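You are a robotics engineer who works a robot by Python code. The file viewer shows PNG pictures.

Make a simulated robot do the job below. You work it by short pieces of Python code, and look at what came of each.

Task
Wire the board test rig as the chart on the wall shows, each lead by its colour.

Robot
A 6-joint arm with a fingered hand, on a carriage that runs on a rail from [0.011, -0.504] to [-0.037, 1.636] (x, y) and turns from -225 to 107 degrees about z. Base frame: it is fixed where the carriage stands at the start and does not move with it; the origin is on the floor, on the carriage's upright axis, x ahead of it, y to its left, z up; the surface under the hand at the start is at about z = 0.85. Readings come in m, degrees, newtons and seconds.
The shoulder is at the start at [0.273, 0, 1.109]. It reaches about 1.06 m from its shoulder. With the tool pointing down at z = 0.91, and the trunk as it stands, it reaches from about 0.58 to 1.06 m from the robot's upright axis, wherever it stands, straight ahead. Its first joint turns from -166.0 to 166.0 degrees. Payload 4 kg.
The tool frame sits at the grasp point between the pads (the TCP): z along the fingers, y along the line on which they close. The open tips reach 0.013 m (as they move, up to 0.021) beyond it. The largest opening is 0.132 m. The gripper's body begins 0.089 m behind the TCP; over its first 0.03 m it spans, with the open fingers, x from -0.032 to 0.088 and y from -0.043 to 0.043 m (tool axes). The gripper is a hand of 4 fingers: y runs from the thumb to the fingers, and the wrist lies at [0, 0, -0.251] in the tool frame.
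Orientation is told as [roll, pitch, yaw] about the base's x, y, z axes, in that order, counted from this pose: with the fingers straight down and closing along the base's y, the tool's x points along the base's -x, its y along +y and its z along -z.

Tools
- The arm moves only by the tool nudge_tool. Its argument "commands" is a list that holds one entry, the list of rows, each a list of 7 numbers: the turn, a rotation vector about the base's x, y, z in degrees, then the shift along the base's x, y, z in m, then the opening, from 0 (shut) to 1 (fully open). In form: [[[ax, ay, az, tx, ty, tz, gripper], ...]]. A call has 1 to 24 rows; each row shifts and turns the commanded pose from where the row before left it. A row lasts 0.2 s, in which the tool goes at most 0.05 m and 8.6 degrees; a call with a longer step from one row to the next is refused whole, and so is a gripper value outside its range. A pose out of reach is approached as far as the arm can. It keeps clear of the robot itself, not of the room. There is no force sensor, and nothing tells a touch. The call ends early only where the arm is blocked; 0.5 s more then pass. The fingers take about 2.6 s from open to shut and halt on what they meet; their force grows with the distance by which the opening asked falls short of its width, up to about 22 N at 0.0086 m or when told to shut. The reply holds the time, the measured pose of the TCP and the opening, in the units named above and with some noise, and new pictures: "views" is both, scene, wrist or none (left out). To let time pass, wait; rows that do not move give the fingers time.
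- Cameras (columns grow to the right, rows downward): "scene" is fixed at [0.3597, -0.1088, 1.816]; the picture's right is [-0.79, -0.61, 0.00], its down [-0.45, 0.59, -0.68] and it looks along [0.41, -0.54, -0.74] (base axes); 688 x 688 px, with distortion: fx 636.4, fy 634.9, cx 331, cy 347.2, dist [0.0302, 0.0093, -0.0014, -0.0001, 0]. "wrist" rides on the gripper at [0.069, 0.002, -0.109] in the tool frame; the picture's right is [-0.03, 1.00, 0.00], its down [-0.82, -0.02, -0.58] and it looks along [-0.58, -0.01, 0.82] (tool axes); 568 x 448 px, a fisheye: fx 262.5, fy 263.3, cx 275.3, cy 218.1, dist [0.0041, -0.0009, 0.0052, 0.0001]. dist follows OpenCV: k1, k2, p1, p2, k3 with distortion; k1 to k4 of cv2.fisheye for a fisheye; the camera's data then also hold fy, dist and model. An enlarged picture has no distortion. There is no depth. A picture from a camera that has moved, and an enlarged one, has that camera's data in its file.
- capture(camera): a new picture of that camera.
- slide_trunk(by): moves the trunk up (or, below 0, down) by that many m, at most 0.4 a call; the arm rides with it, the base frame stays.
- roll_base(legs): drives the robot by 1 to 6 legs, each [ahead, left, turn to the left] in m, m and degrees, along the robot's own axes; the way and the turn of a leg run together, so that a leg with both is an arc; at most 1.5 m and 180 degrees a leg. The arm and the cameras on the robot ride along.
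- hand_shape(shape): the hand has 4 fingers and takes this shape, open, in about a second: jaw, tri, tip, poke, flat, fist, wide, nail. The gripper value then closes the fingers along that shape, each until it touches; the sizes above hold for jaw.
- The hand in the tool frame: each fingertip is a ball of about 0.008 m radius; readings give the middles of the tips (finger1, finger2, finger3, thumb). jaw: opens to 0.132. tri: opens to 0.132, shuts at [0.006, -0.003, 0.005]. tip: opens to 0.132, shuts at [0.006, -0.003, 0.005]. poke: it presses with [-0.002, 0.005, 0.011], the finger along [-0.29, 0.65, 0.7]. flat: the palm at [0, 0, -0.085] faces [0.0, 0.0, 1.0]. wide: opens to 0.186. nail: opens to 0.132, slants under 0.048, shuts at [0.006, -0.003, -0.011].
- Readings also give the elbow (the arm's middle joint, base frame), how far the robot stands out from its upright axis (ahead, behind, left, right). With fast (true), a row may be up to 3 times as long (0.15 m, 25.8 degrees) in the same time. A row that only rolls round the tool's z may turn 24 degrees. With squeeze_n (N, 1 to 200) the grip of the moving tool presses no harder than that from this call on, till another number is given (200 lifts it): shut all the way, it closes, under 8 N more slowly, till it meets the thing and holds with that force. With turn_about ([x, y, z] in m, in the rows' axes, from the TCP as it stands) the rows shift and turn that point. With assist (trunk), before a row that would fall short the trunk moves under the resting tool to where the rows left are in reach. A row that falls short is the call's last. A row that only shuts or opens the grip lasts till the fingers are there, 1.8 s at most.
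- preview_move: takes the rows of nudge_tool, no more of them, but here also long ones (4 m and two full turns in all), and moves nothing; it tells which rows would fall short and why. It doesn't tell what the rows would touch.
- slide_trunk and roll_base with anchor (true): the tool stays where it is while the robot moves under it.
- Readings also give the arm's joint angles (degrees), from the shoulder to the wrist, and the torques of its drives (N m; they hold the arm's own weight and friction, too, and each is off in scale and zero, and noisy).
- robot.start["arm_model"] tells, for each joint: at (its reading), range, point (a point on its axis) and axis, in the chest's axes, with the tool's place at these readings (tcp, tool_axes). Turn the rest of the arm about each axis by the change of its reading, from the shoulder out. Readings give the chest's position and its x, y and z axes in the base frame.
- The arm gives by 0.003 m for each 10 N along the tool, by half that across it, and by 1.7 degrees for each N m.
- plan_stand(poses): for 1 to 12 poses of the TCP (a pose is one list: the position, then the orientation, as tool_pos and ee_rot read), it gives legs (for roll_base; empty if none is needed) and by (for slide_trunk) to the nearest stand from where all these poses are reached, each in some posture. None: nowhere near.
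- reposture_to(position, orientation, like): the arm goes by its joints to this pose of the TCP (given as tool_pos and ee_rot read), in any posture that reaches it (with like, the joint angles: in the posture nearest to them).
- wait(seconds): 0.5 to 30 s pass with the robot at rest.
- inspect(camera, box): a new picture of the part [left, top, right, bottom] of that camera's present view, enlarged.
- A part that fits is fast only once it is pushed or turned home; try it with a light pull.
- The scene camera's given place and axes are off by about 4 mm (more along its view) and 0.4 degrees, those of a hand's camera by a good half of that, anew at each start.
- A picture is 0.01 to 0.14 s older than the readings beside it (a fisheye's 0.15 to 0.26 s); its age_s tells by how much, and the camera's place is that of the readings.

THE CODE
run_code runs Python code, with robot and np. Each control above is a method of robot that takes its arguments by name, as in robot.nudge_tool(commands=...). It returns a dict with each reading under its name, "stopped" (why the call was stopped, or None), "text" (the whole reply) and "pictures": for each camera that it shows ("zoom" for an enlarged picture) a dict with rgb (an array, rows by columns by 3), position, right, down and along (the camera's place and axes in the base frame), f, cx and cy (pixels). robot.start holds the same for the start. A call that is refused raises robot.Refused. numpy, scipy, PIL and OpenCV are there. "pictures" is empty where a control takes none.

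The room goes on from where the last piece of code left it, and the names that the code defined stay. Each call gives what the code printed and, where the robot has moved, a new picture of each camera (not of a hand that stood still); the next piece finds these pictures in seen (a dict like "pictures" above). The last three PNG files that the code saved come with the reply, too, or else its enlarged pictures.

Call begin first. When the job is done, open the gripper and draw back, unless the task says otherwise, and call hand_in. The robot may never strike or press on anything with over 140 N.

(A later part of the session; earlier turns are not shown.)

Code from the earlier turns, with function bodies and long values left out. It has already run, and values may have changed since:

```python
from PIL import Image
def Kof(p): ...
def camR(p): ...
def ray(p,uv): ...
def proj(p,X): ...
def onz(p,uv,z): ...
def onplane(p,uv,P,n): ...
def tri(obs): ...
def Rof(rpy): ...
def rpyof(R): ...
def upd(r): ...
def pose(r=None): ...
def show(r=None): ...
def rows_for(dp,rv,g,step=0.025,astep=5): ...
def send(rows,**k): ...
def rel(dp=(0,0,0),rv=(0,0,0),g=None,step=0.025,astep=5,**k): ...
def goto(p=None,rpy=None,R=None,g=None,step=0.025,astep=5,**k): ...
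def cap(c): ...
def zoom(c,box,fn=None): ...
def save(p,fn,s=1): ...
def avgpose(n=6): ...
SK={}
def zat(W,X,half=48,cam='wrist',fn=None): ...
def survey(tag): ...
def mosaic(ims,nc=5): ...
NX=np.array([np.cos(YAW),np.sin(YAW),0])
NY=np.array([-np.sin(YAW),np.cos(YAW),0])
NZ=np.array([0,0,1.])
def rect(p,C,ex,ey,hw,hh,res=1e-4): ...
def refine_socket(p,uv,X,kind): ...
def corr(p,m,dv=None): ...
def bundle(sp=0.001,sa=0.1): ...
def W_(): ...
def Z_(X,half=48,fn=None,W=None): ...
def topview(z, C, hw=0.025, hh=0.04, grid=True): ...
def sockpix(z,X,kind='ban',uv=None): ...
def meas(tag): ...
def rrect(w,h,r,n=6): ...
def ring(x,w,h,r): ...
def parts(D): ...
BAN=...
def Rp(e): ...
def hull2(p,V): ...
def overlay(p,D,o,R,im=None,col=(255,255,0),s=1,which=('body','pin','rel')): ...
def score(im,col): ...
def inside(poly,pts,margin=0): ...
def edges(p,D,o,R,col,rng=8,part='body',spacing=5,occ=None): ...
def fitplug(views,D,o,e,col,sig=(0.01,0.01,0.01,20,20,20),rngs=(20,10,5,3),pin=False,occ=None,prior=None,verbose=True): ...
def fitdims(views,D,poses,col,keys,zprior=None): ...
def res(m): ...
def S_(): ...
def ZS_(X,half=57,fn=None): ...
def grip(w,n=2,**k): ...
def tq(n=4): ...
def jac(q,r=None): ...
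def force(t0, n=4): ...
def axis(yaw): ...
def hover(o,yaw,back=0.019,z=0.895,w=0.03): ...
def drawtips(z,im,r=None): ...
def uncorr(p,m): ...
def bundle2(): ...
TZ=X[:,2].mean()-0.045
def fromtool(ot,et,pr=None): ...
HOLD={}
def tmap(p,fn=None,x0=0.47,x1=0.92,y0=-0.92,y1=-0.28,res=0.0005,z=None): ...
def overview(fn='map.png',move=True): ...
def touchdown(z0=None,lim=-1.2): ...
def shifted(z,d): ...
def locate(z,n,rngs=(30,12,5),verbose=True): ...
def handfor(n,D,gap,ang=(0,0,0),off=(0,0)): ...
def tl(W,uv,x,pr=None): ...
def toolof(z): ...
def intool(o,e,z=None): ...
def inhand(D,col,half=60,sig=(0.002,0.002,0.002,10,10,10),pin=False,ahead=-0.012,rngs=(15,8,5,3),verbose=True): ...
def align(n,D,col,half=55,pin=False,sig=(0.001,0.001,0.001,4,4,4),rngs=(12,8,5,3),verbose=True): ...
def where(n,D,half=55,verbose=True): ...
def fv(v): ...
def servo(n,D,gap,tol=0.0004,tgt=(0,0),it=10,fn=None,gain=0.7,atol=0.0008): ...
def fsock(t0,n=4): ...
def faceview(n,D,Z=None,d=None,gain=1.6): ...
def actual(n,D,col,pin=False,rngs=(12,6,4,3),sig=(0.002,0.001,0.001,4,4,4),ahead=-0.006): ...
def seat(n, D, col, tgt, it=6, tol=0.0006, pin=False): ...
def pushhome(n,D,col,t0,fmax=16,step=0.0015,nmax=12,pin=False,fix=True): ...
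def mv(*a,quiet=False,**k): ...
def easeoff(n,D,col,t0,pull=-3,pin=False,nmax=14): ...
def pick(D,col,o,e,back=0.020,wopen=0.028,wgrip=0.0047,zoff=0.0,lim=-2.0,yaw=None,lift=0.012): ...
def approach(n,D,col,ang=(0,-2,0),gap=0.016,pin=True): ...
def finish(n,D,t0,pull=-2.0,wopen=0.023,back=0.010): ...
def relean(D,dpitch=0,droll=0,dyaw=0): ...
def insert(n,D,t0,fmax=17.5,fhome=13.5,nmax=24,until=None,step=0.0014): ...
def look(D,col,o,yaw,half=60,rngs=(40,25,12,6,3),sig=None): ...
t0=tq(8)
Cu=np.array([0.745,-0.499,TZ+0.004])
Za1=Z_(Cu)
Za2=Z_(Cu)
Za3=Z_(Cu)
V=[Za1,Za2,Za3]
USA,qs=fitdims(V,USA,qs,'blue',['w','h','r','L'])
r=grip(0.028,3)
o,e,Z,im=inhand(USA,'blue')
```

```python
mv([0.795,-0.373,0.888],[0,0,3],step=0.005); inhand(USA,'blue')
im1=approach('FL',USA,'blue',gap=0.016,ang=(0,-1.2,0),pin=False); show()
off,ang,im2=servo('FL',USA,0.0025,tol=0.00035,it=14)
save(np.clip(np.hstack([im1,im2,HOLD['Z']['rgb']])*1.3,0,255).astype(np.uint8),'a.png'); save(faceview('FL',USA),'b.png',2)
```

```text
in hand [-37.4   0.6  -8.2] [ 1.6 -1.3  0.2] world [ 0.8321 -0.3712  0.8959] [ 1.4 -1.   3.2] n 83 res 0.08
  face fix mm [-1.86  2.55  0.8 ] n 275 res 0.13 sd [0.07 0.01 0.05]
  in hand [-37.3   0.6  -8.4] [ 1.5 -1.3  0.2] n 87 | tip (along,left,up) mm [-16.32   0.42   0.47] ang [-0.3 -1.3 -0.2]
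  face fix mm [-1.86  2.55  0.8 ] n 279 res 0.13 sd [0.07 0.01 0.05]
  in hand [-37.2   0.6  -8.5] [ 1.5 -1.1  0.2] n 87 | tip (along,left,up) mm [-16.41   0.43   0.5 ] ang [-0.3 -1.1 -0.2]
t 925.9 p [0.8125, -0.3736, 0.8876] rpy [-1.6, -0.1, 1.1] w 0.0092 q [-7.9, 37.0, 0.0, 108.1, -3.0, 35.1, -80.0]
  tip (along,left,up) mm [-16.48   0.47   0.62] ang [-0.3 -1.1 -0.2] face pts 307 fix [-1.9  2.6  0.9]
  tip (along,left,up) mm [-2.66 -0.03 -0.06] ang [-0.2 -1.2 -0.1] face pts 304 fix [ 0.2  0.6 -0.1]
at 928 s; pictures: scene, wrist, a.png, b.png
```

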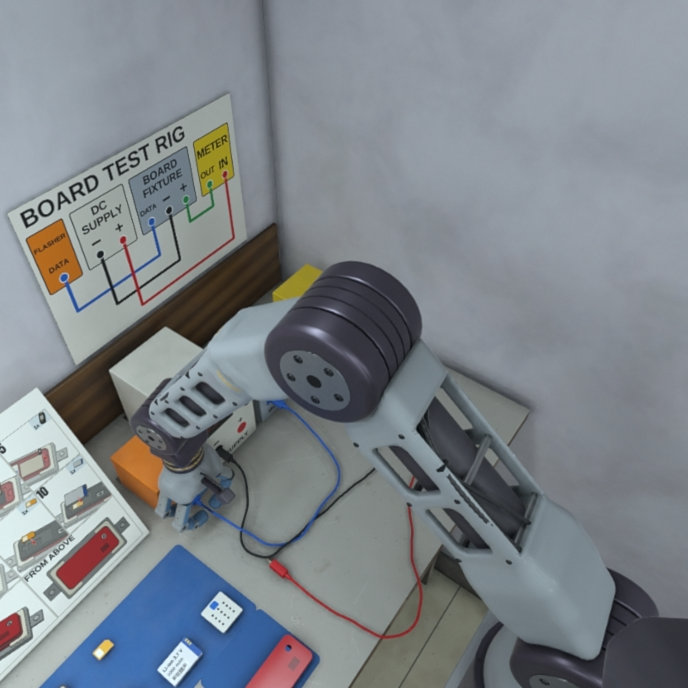

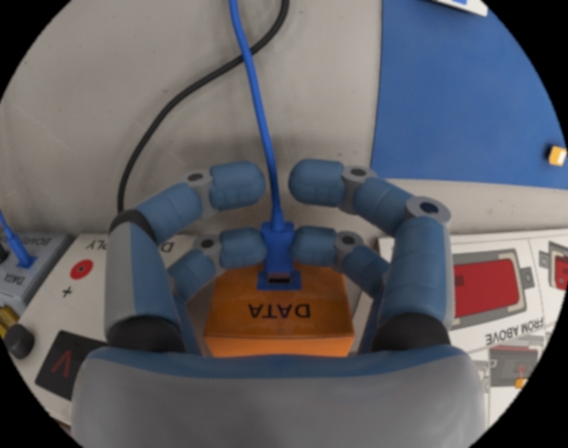

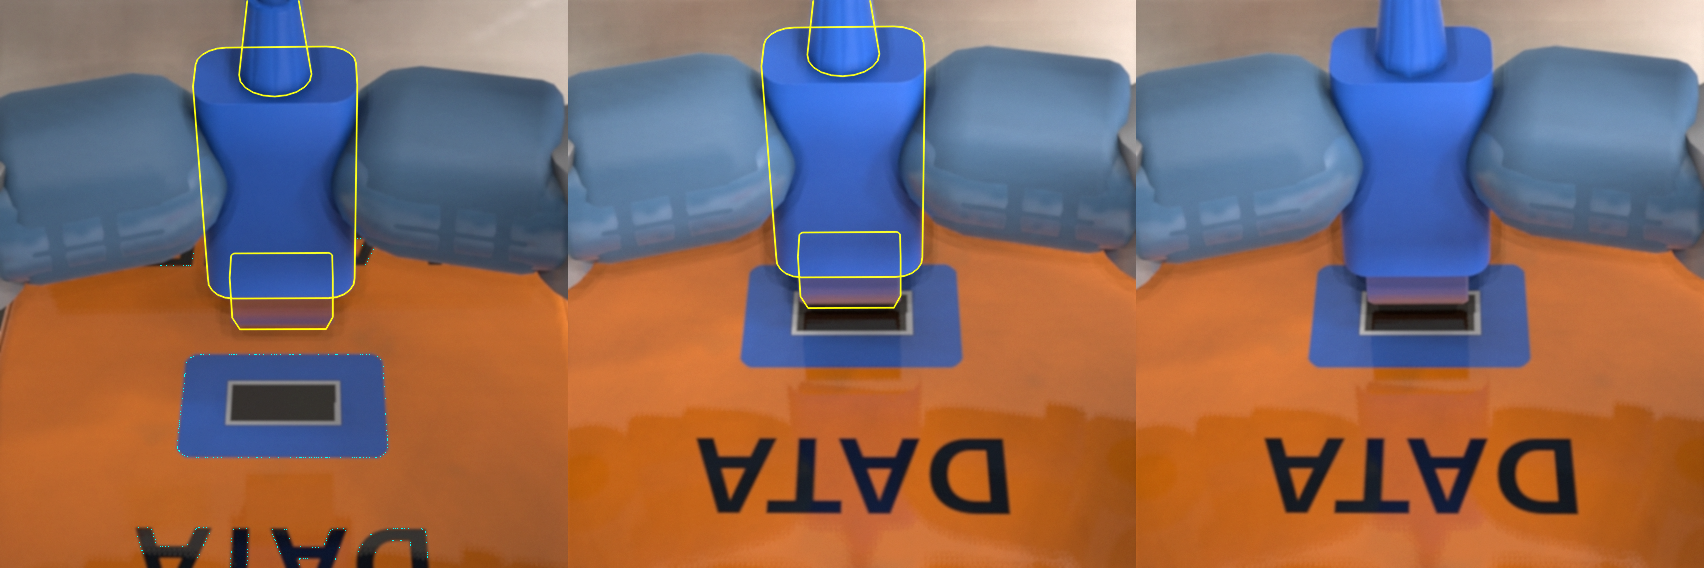

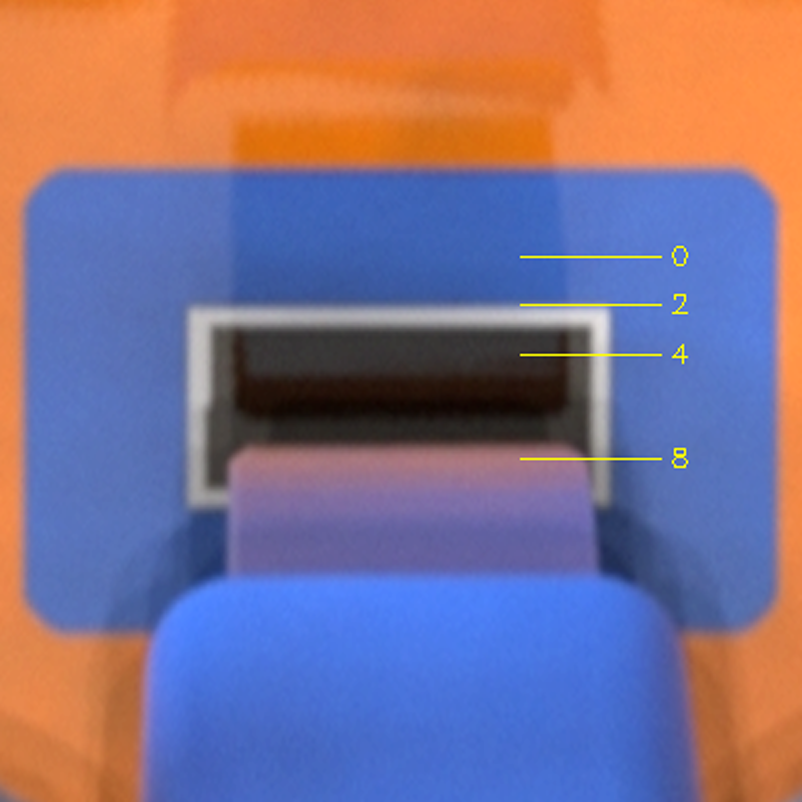

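```python
HOLD['o']=HOLD['o']+np.array([-0.0001,0,0.0006])
off,ang,im2=servo('FL',USA,0.002,tol=0.00035,it=14)
t0=tq(8); insert('FL',USA,t0,fmax=12.5,fhome=12.5,step=0.0012,until=0.0125)
```

```text
tip (along,left,up) mm [-2.56 -0.05 -0.66] ang [-0.2 -1.2 -0.1] face pts 283 fix [ 0.2  0.6 -0.1]
  tip (along,left,up) mm [-2.58 -0.09  0.3 ] ang [-0.3 -1.2 -0.1] face pts 281 fix [-1.6  1.   0.4]
F [ 0.1 -0.1 -0.3]  tip (along,left,up) mm [-1.92 -0.09  0.39] ang [-0.2 -1.3 -0.2] face pts 270 fix [-1.   0.2  0.6]
F [-0.1 -0.1  0. ]  tip (along,left,up) mm [-0.44 -0.24  0.27] ang [-0.1 -1.2 -0.2] face pts 299 fix [-1.   0.4  0.5]
F [ 2.1 -0.1  0.2]  tip (along,left,up) mm [ 0.59 -0.44  0.13] ang [-0.2 -1.2 -0.1] face pts 240 fix [-0.8  1.4  1.4]
F [ 2.1 -0.2  0.3]  tip (along,left,up) mm [ 0.61 -0.43  0.14] ang [-0.2 -1.2 -0.1] face pts 261 fix [-0.8  1.4  1.4]
F [ 4.9 -1.3  1.5]  tip (along,left,up) mm [ 2.04 -0.49  0.43] ang [-0.3 -1.  -0. ] face pts 239 fix [-0.4  0.8  0.6]
F [ 6.  -0.1  0. ]  tip (along,left,up) mm [ 2.52 -0.27 -0.46] ang [-0.2 -1.2 -0.1] face pts 245 fix [-0.1  0.5  0.2]
F [ 6.8  0.2 -0.4]  tip (along,left,up) mm [ 3.38 -0.24 -0.69] ang [-0.3 -1.2 -0.1] face pts 222 fix [-0.6  0.8  0.8]
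F [8.3 0.2 0.1]  tip (along,left,up) mm [ 4.17 -0.21 -1.02] ang [-0.2 -1.2 -0.1] face pts 232 fix [-1.8  1.6  1.6]
F [9.4 0.2 0.4]  tip (along,left,up) mm [ 4.48 -0.21 -0.78] ang [-0.2 -1.1 -0.1] face pts 216 fix [-1.9  1.6  1.7]
F [8.7 0.7 0.4]  tip (along,left,up) mm [ 7.09  0.01 -0.97] ang [-0.3 -1.1 -0.2] face pts 165 fix [-1.4  0.8  0.2]
F [8.5 1.7 0.9]  tip (along,left,up) mm [ 7.22  0.27 -0.81] ang [-0.3 -1.1 -0.2] face pts 148 fix [-1.4  0.8  0.3]
F [ 8.6 -1.1  1.3]  tip (along,left,up) mm [ 8.6  -0.01 -0.72] ang [-0.2 -1.1 -0.1] face pts 149 fix [-0.4  0.5  0.6]
F [10.3  0.3  1.1]  tip (along,left,up) mm [ 9.45  0.05 -0.68] ang [-0.3 -1.2 -0.1] face pts 157 fix [-0.9  0.3  0.1]
F [14.3 -1.  -1. ]  tip (along,left,up) mm [ 9.77 -0.04 -1.  ] ang [-0.3 -1.2 -0.1] face pts 158 fix [-0.9  0.4 -0. ]
at 954 s; pictures: scene, wrist, a.png, b.png
```

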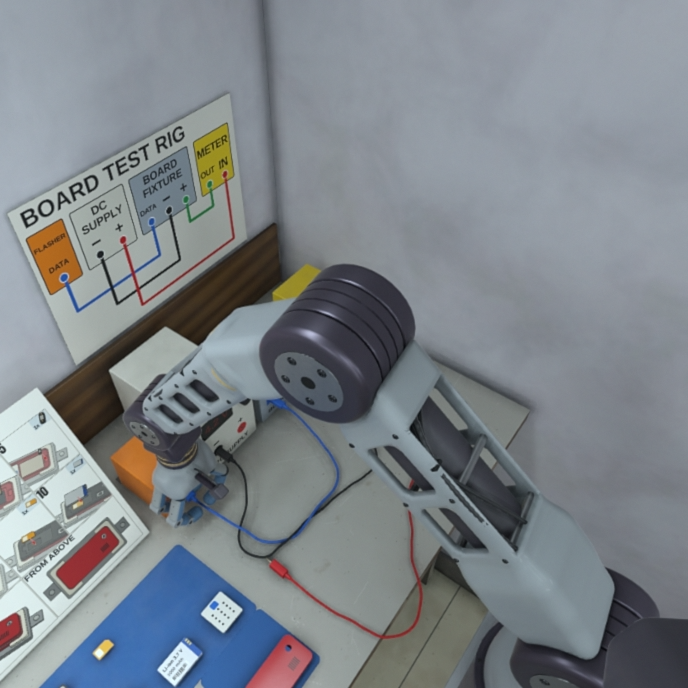

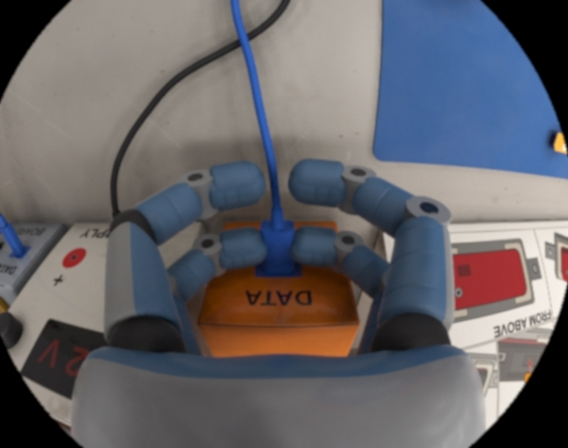

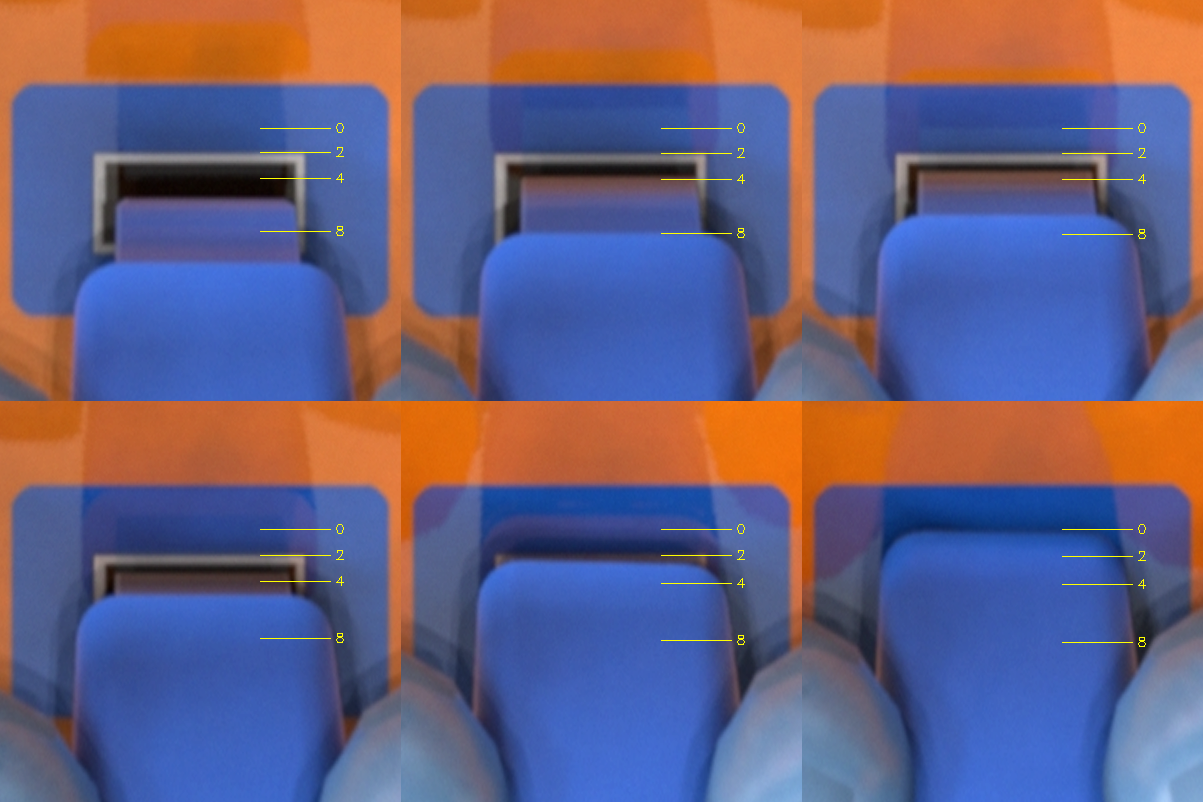

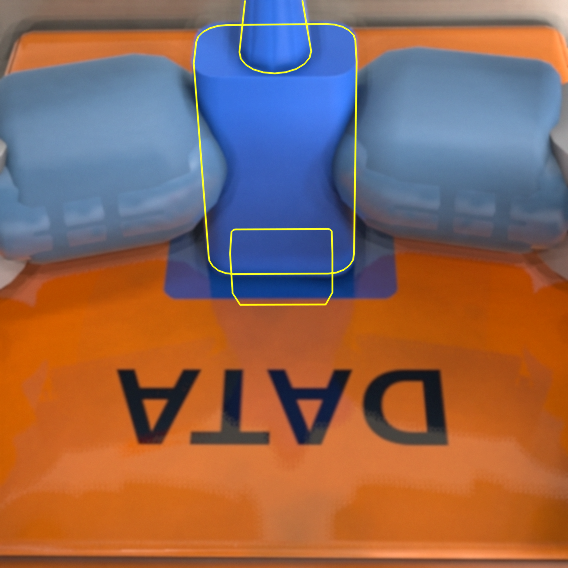

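```python
finish('FL',USA,t0,wopen=0.026,back=0.012)
overview(); upd(robot.hand_shape(shape='jaw')); grip(0.026,3); ZS_(SK['FL']-0.015*NX,fn='b.png');
```

```text
9.0 5.2 3.3 0.6 -2.9 
  tip (along,left,up) mm [ 9.05 -0.22 -0.43] ang [-0.3 -1.2 -0.1] face pts 161 fix [-0.1  0.6  0.7]
rest [-2.9  0.3  0.9]
  tip (along,left,up) mm [ 8.99 -0.17 -1.1 ] ang [-0.1 -1.1 -0.1] face pts 344 fix [-1.1  0.9  0. ]
at 978 s; pictures: scene, wrist, a.png, map.png, b.png
```

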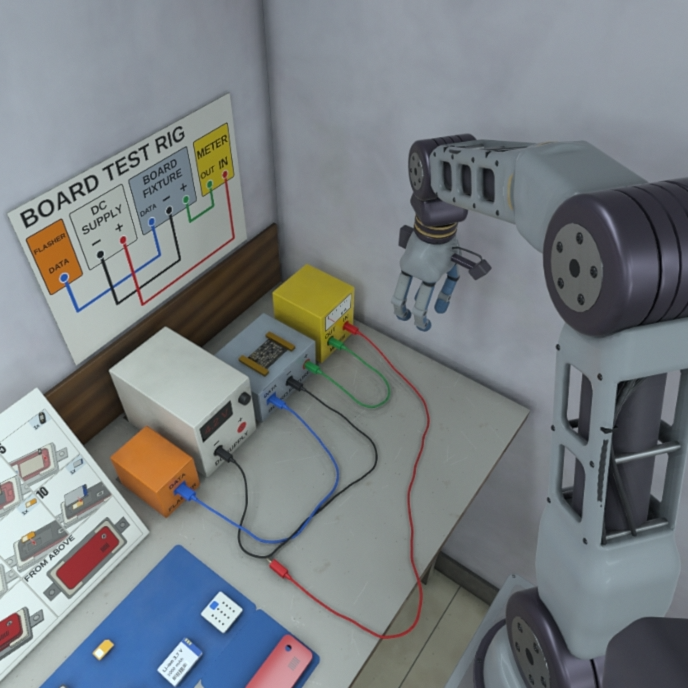

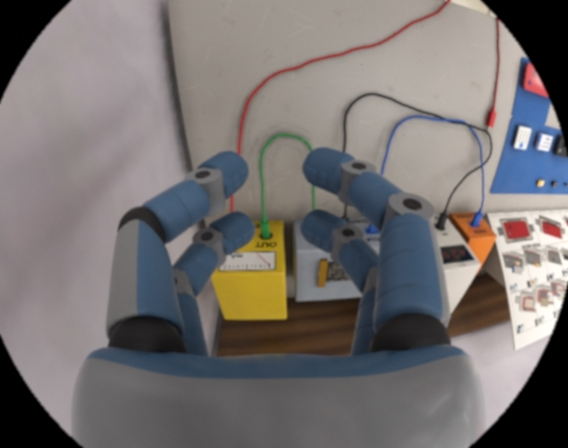

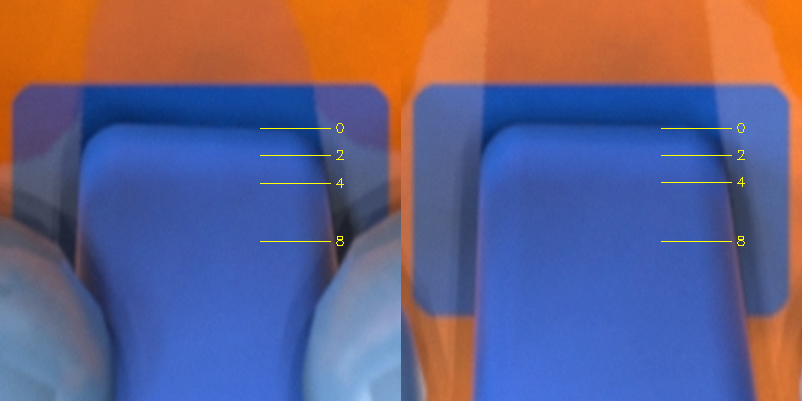

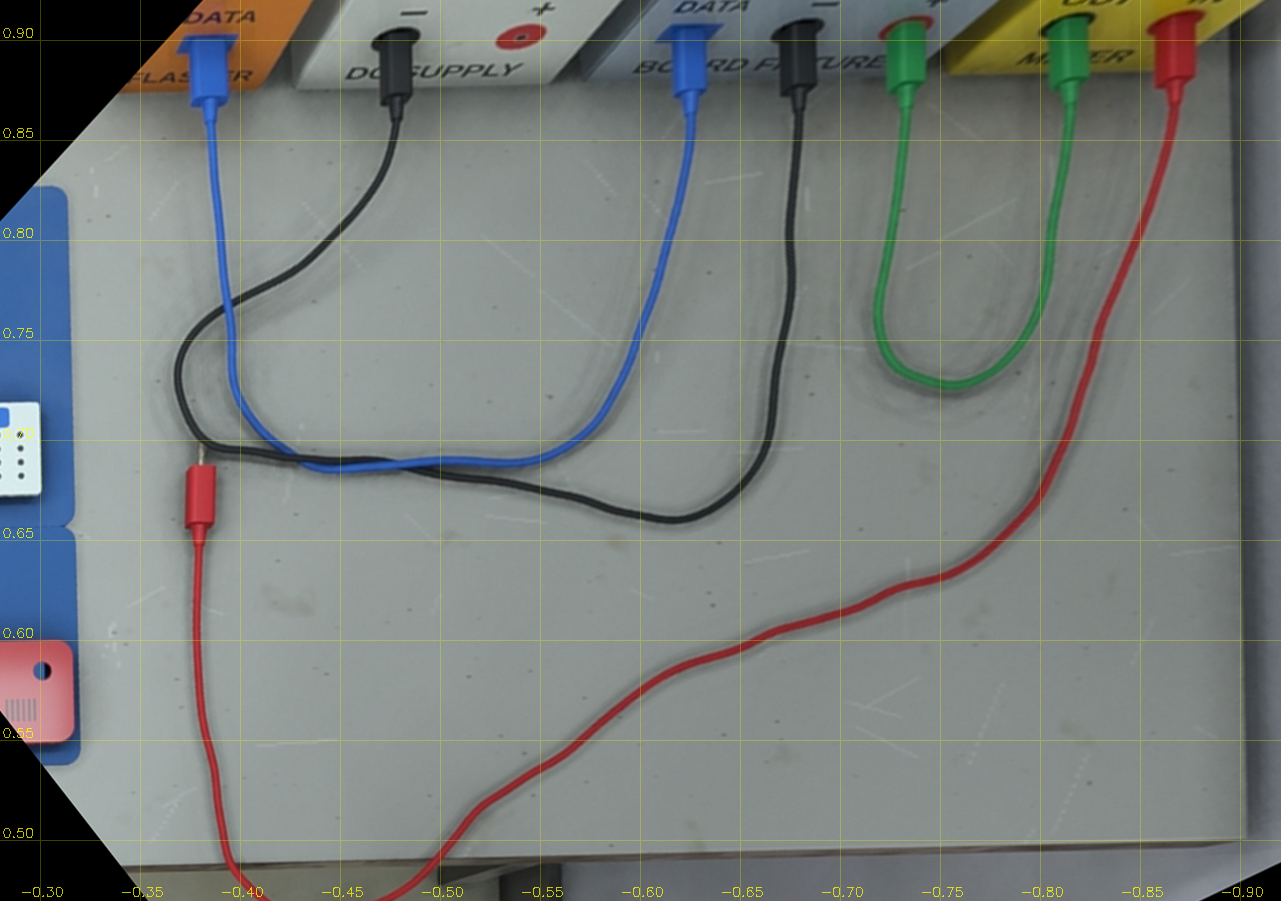

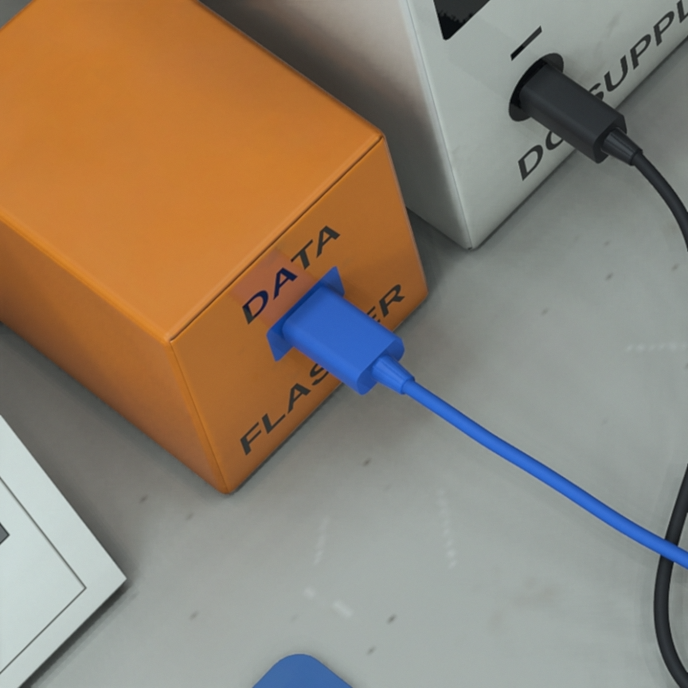

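```python
mv([0.66,-0.40,0.99],[0,0,0],step=0.035)
hover([0.685,-0.379,0],-1,back=0.0215,z=0.895,w=0.026)
o,e,Z,im=look(BAN,'red',[0.685,-0.379],-1); save(im,'b.png')
assert np.linalg.norm(o[:2]-[0.685,-0.379])<0.006
pick(BAN,'red',o,e,back=0.0215,wopen=0.026,lift=0.004)
mv(dp=[-0.02,0,0.001],step=0.004,learn=0); inhand(BAN,'red',pin=True); show()
```

```text
fit [ 0.6861 -0.3799  0.8575] [ 0.  -0.  -1.4] n 96 med|r| 0.24 mean 0.00 sd [0.26 0.07 0.35 0.37 0.48 0.19]
fit [ 0.6863 -0.3799  0.8577] [ 0.   0.  -1.4] n 105 med|r| 0.21 mean -0.03 sd [0.24 0.06 0.28 0.36 0.46 0.16]
touch at 0.8641 [0.645, -0.3787, 0.8655] [-0.  -0.  -2.6]
fit [ 0.685  -0.38    0.8571] [ 0.1 -0.1 -1.4] n 106 med|r| 0.23 mean 0.04 sd [0.24 0.06 0.25 0.36 0.45 0.16]
[-0.0402 -0.0004  0.0066] [ 0.072  -0.1305  0.3137]
0.0034 [[0.0176, 0.0071, 0.0039], [-0.0181, 0.0136, 0.0065], [-0.0183, -0.0129, 0.0061], [0.0196, -0.0079, 0.0055]]
in hand [-40.8   0.4   7. ] [-0.2 -1.6 -0.3] world [ 0.6856 -0.3792  0.8573] [-0.2 -1.6 -2. ] n 87 res 0.27
in hand [-40.8   0.5   8.4] [ 0.3 -0.8 -0. ] world [ 0.6842 -0.3783  0.8589] [ 0.3 -0.6 -1.7] n 106 res 0.38
in hand [-40.7   0.6   7.6] [-0.4 -0.1 -0.1] world [ 0.6673 -0.3798  0.8615] [-0.4  0.1 -1.7] n 106 res 0.41
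t 999.1 p [0.6255, -0.3781, 0.8703] rpy [0.0, 0.2, -1.6] w 0.0046 q [-10.4, 25.4, 0.0, 140.3, -0.1, 14.5, -77.2]
at 999 s; pictures: scene, wrist, b.png, a.png
```

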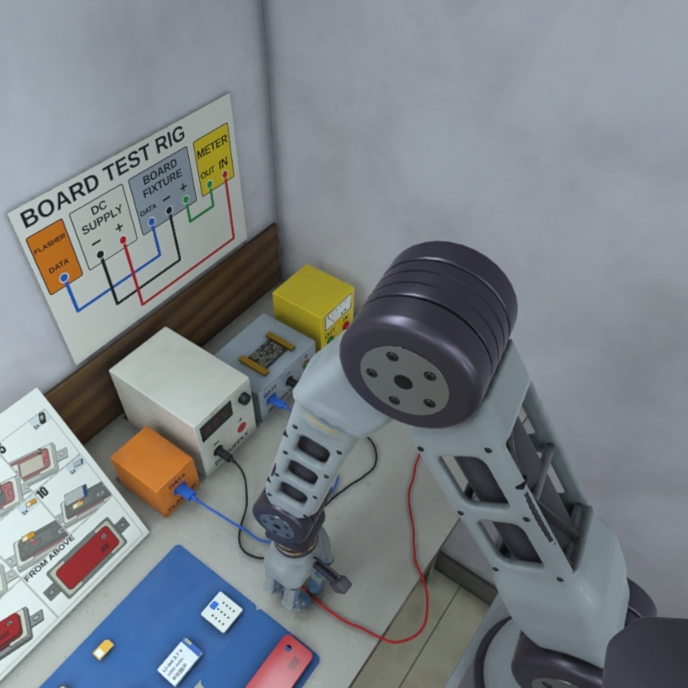

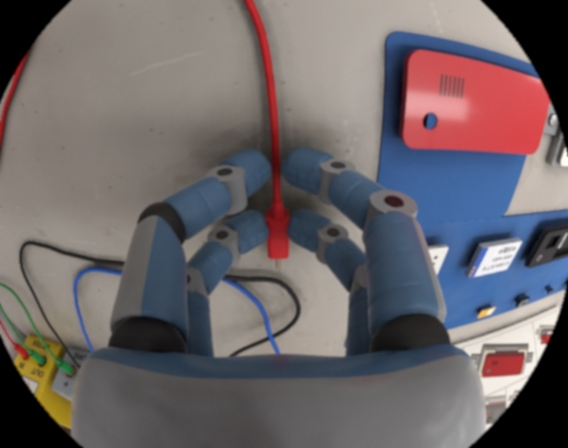

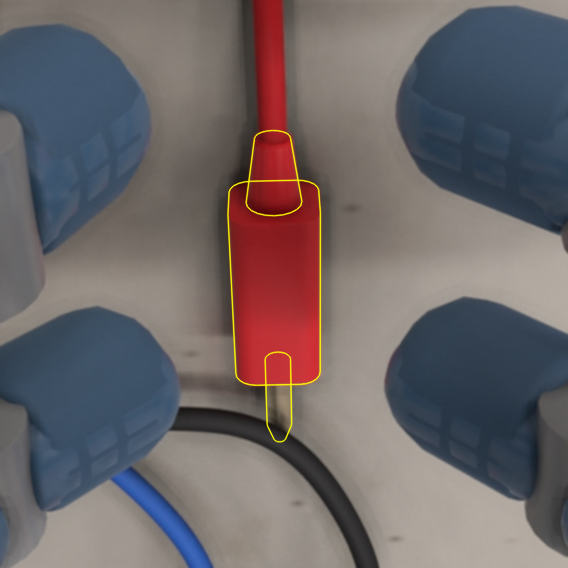

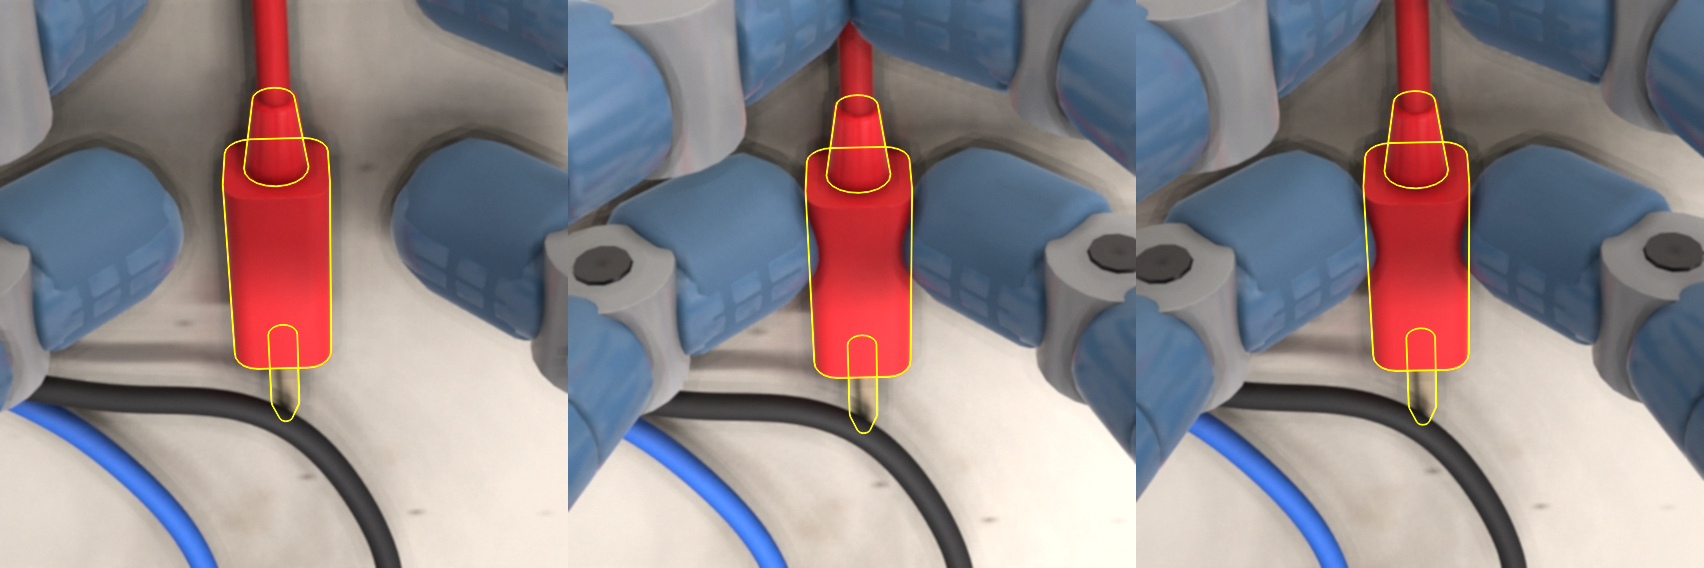

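```python
mv(dp=[0,-0.005,0.045],step=0.008); inhand(BAN,'red',pin=True)
mv([0.70,-0.47,0.915],[0,0,-15],step=0.009); inhand(BAN,'red',pin=True)
mv([0.785,-0.521,0.906],[5,-2,0],step=0.008); inhand(BAN,'red',pin=True)
im1=approach('SP',BAN,'red',gap=0.02,ang=(6,-4,0)); show()
off,ang,im2=servo('SP',BAN,0.003,tol=0.0005)
save(np.clip(np.hstack([im1,im2,HOLD['Z']['rgb']])*1.3,0,255).astype(np.uint8),'a.png'); ZS_(SK['SP']-0.03*NX+[0,0,0.05],fn='b.png')
p,R=pose(); K=SK['SP']-0.012*NY+0.074*NZ-0.012*NX
print('knob front centre in tool frame once home',((K-p-0.021*NX)@R*1e3).round(1))
```

```text
in hand [-40.9   0.5   7.6] [-0.4 -0.5 -0.1] world [ 0.6665 -0.3844  0.9066] [-0.4 -0.3 -1.7] n 105 res 0.27
in hand [-41.1   0.6   7.5] [-0.1 -0.7 -0.1] world [ 0.7403 -0.4791  0.9067] [ -0.2  -0.8 -14.8] n 104 res 0.26
in hand [-41.7   0.6   7.7] [ 0.1 -3.3  0. ] world [ 0.8258 -0.5192  0.8982] [ 5.2 -5.2 -0.6] n 104 res 0.25
  face fix mm [ 0.97 -0.19  1.36] n 508 res 0.08 sd [0.05 0.01 0.04]
  in hand [-41.4   0.6   7.5] [ 0.2 -2.  -0. ] n 109 | tip (along,left,up) mm [-21.25   0.59  -0.54] ang [ 5.9 -2.7  0.2]
  face fix mm [ 1.04 -0.22  1.21] n 508 res 0.08 sd [0.05 0.01 0.04]
  in hand [-41.    0.7   7.2] [ 0.1 -0.8 -0. ] n 113 | tip (along,left,up) mm [-21.53   0.6   -0.79] ang [ 5.8 -1.5  0.3]
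  face fix mm [0.18 0.26 0.75] n 466 res 0.19 sd [0.06 0.01 0.05]
  in hand [-40.9   0.7   7.1] [ 0.1 -0.6 -0. ] n 113 | tip (along,left,up) mm [-20.67   0.5   -0.41] ang [ 6.2 -3.8 -0.3]
t 1011.1 p [0.8014, -0.5235, 0.9002] rpy [6.1, -3.3, 1.2] w 0.0043 q [12.5, 34.0, 0.0, 111.8, 12.3, 33.1, -113.5]
  tip (along,left,up) mm [-20.7    0.51  -0.36] ang [ 6.2 -3.8 -0.3] face pts 482 fix [0.1 0.3 0.8]
  tip (along,left,up) mm [-3.42 -1.12 -0.68] ang [ 6.2 -3.8 -0.2] face pts 362 fix [ 0.9 -0.3 -0.1]
  tip (along,left,up) mm [-3.24  0.3   0.34] ang [ 6.2 -3.8 -0.2] face pts 350 fix [-1.  -0.3  0.3]
knob front centre in tool frame once home [-31.7  -3.5 -69.1]
at 1014 s; pictures: scene, wrist, a.png, b.png
```

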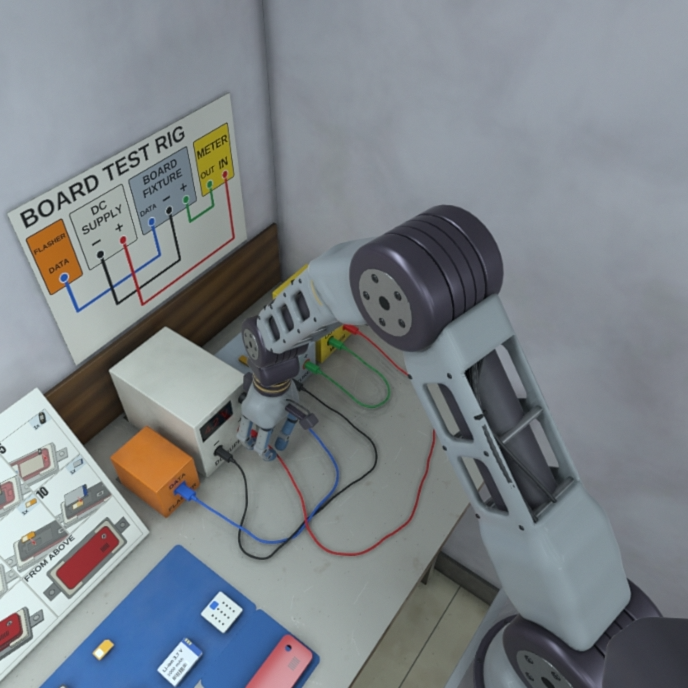

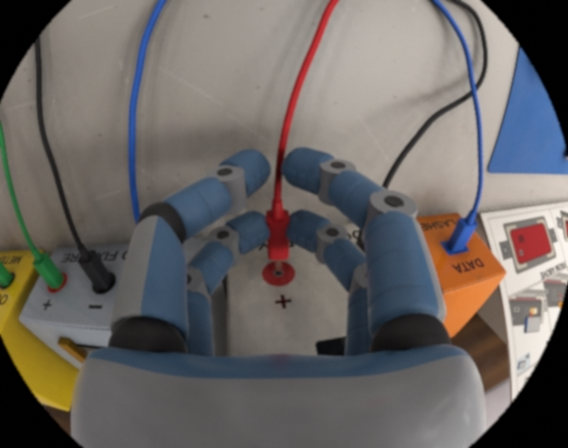

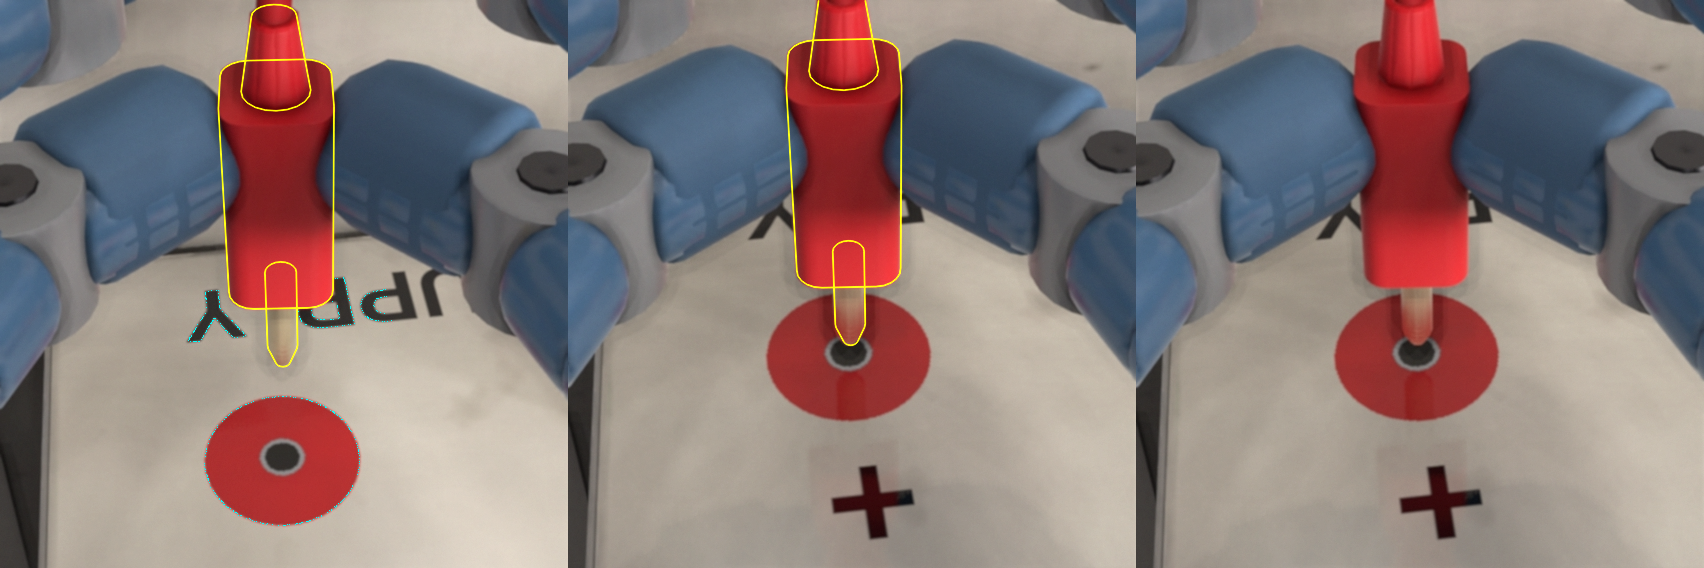

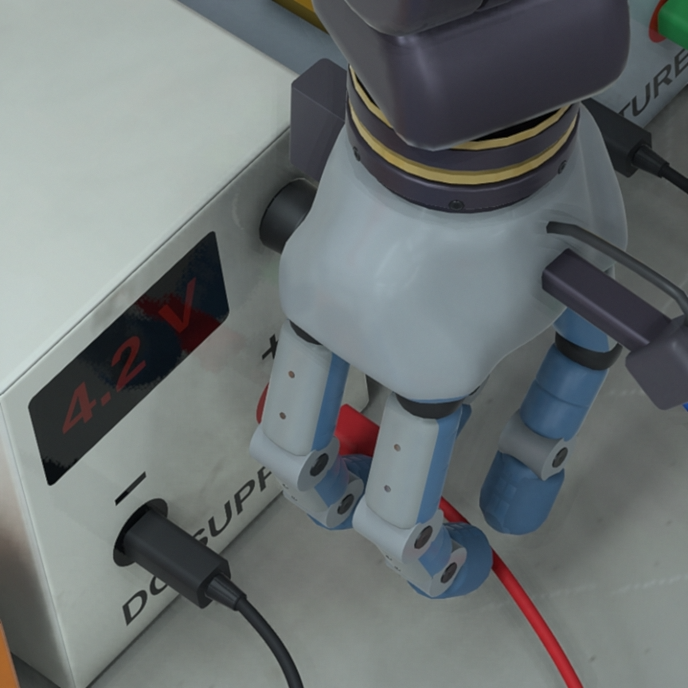

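```python
t0=tq(8); insert('SP',BAN,t0)
```

```text
F [-0.   0.1 -0.3]  tip (along,left,up) mm [-2.59 -0.51  1.25] ang [ 6.2 -3.8 -0.2] face pts 302 fix [ 0.4 -0.1  0.3]
F [0.  0.  0.2]  tip (along,left,up) mm [-1.13  0.66  1.36] ang [ 6.3 -3.9 -0.2] face pts 259 fix [ 0.4 -0.2 -0.9]
F [-0.4 -0.2  0.6]  tip (along,left,up) mm [ 0.94 -0.31 -0.75] ang [ 6.3 -3.8 -0.1] face pts 289 fix [ 0.  -1.4 -0.5]
F [-0.1  0.2  0.3]  tip (along,left,up) mm [1.91 0.33 0.06] ang [ 6.2 -3.8 -0.2] face pts 245 fix [ 0.2 -0.5 -0.7]
F [-0.2 -0.   0.8]  tip (along,left,up) mm [ 3.61 -0.15 -0.01] ang [ 6.2 -3.8 -0.2] face pts 243 fix [ 0.2  0.4 -0.2]
F [ 2.  -0.7  1.2]  tip (along,left,up) mm [ 5.18 -0.27 -0.02] ang [ 6.3 -3.8 -0.1] face pts 243 fix [ 0.5 -0.8  0.1]
F [ 2.7 -0.2  0.4]  tip (along,left,up) mm [6.03 0.05 0.06] ang [ 5.9 -4.  -0.1] face pts 246 fix [0.2 0.7 0.9]
F [ 2.9 -0.5  0.8]  tip (along,left,up) mm [ 8.29 -0.33  0.19] ang [ 5.9 -4.  -0.1] face pts 249 fix [-1.   0.9 -1.3]
F [2.9 0.1 0.8]  tip (along,left,up) mm [8.54 0.04 0.26] ang [ 5.8 -4.  -0.2] face pts 249 fix [-0.9  0.9 -1.4]
F [3.  0.1 0.7]  tip (along,left,up) mm [10.32  0.15  0.32] ang [ 5.9 -3.9 -0.2] face pts 252 fix [ 0.1 -0.8  0.3]
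F [6.7 0.2 0. ]  tip (along,left,up) mm [11.09  0.1  -0.12] ang [ 5.9 -3.9 -0.1] face pts 250 fix [0.4 0.1 0.3]
F [ 8.1  0.3 -0.1]  tip (along,left,up) mm [12.07  0.12  0.1 ] ang [ 5.9 -3.9 -0.1] face pts 233 fix [-0.4  0.1 -0.3]
F [ 9.9  0.2 -0.8]  tip (along,left,up) mm [12.71  0.18 -0.14] ang [ 5.9 -3.9 -0.1] face pts 222 fix [-0.4 -0.  -0.4]
F [10.   0.3 -0.3]  tip (along,left,up) mm [12.88  0.22  0.06] ang [ 5.9 -3.9 -0.1] face pts 219 fix [-0.4  0.  -0.4]
F [12.   0.  -0.2]  tip (along,left,up) mm [13.75  0.2   0.01] ang [ 5.9 -3.7 -0. ] face pts 219 fix [ 0.3  0.3 -1. ]
F [ 9.2 -1.2  0.1]  tip (along,left,up) mm [16.31 -0.31  0.37] ang [ 5.9 -3.8 -0. ] face pts 199 fix [ 0.9  0.5 -1.1]
F [10.7 -2.  -1. ]  tip (along,left,up) mm [17.55 -0.49  0.27] ang [ 5.9 -3.7 -0. ] face pts 184 fix [ 1.1 -0.4  0.6]
F [14.9 -0.8 -2.3]  tip (along,left,up) mm [17.63 -0.11  0.18] ang [ 5.8 -3.8  0. ] face pts 192 fix [-0.4  0.1  0.3]
at 1045 s; pictures: scene, wrist, a.png, b.png
```

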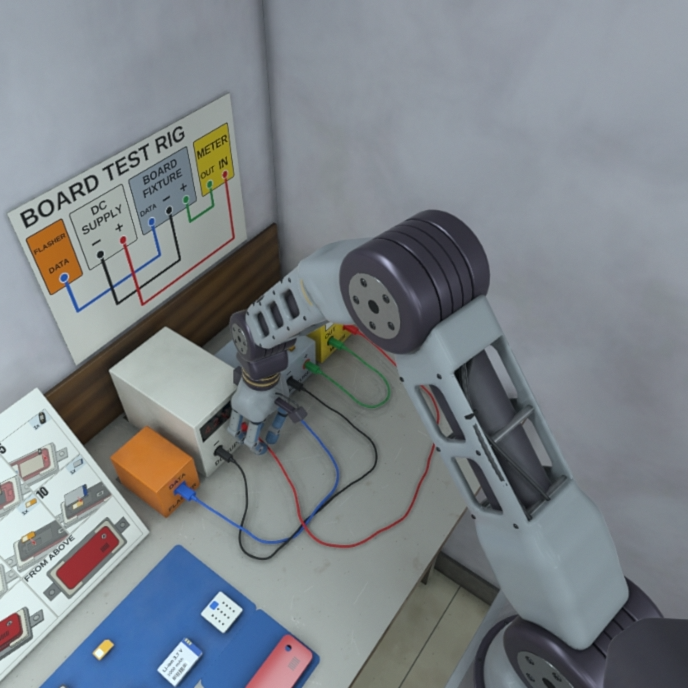

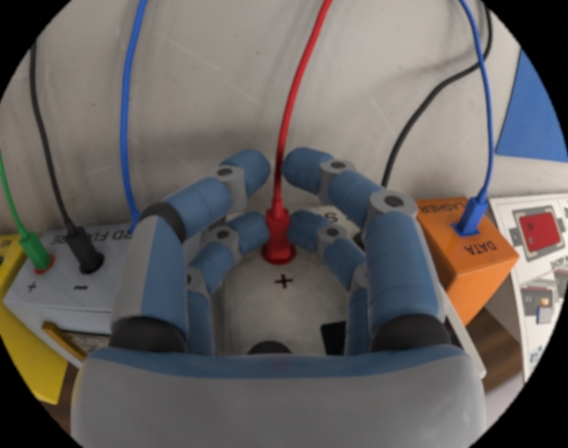

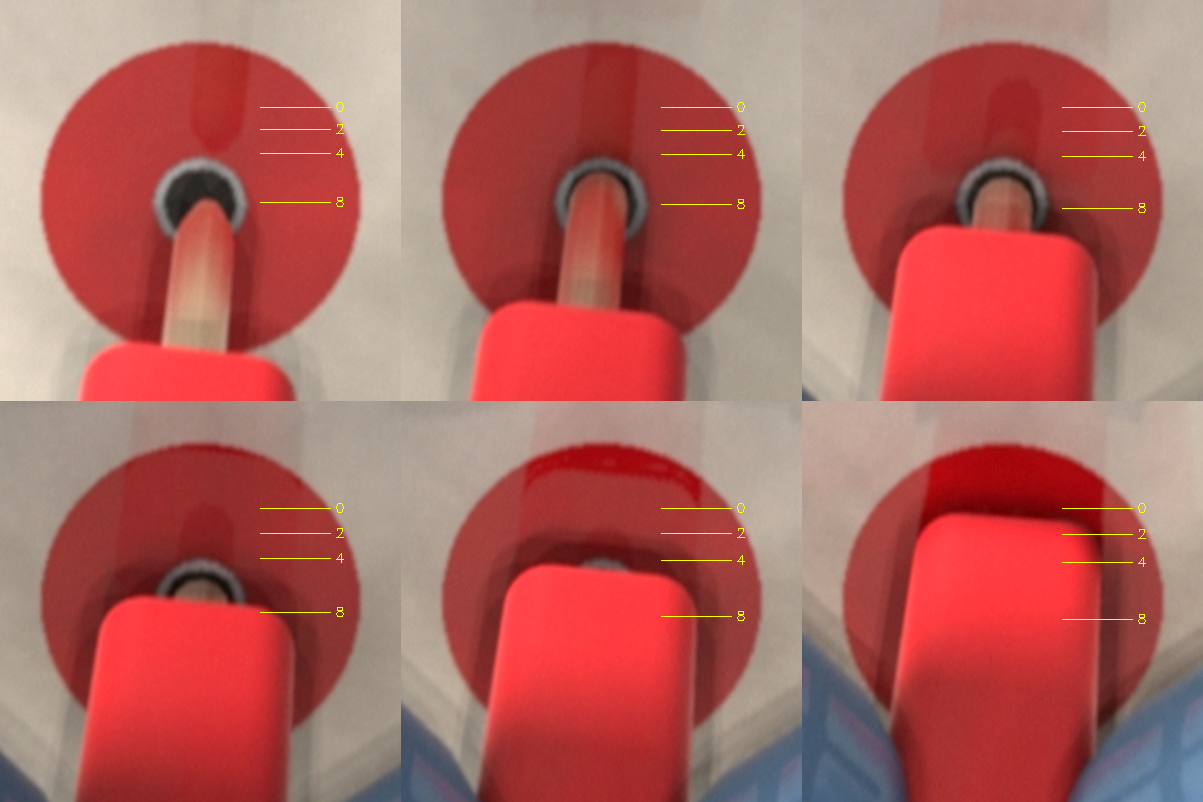

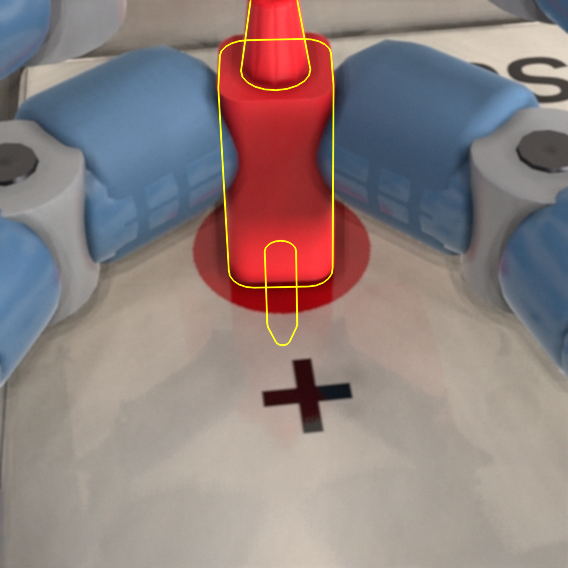

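```python
mv(dp=fv([0.0004,0.0003,0.0012]),learn=0,quiet=True); print(fsock(t0,3)); where('SP',BAN); f0=faceview('SP',BAN)
finish('SP',BAN,t0,wopen=0.022,back=0.022)
a=np.array(Image.open('a.png')); save(np.hstack([f0,a]),'a.png')
mv([0.76,-0.53,0.98],[0,0,0],g=0.6); overview(); ZS_(SK['SP']-0.02*NX+[0,0,0.02],half=70,fn='b.png');
```

```text
[14.8603  0.3056 -0.3334]
  tip (along,left,up) mm [18.03  0.15  0.82] ang [ 5.9 -3.7 -0.1] face pts 168 fix [-0.3  0.6 -1. ]
8.5 3.6 3.5 -0.9 -4.0 
  tip (along,left,up) mm [16.74  0.29  0.64] ang [ 5.9 -4.2 -0.2] face pts 197 fix [0.  0.5 0.1]
rest [-0.5  0.3  0.4]
  tip (along,left,up) mm [17.08  0.37 -0.44] ang [ 5.9 -3.9 -0.1] face pts 209 fix [ 0.3  0.6 -0.1]
at 1068 s; pictures: scene, wrist, a.png, map.png, b.png
```

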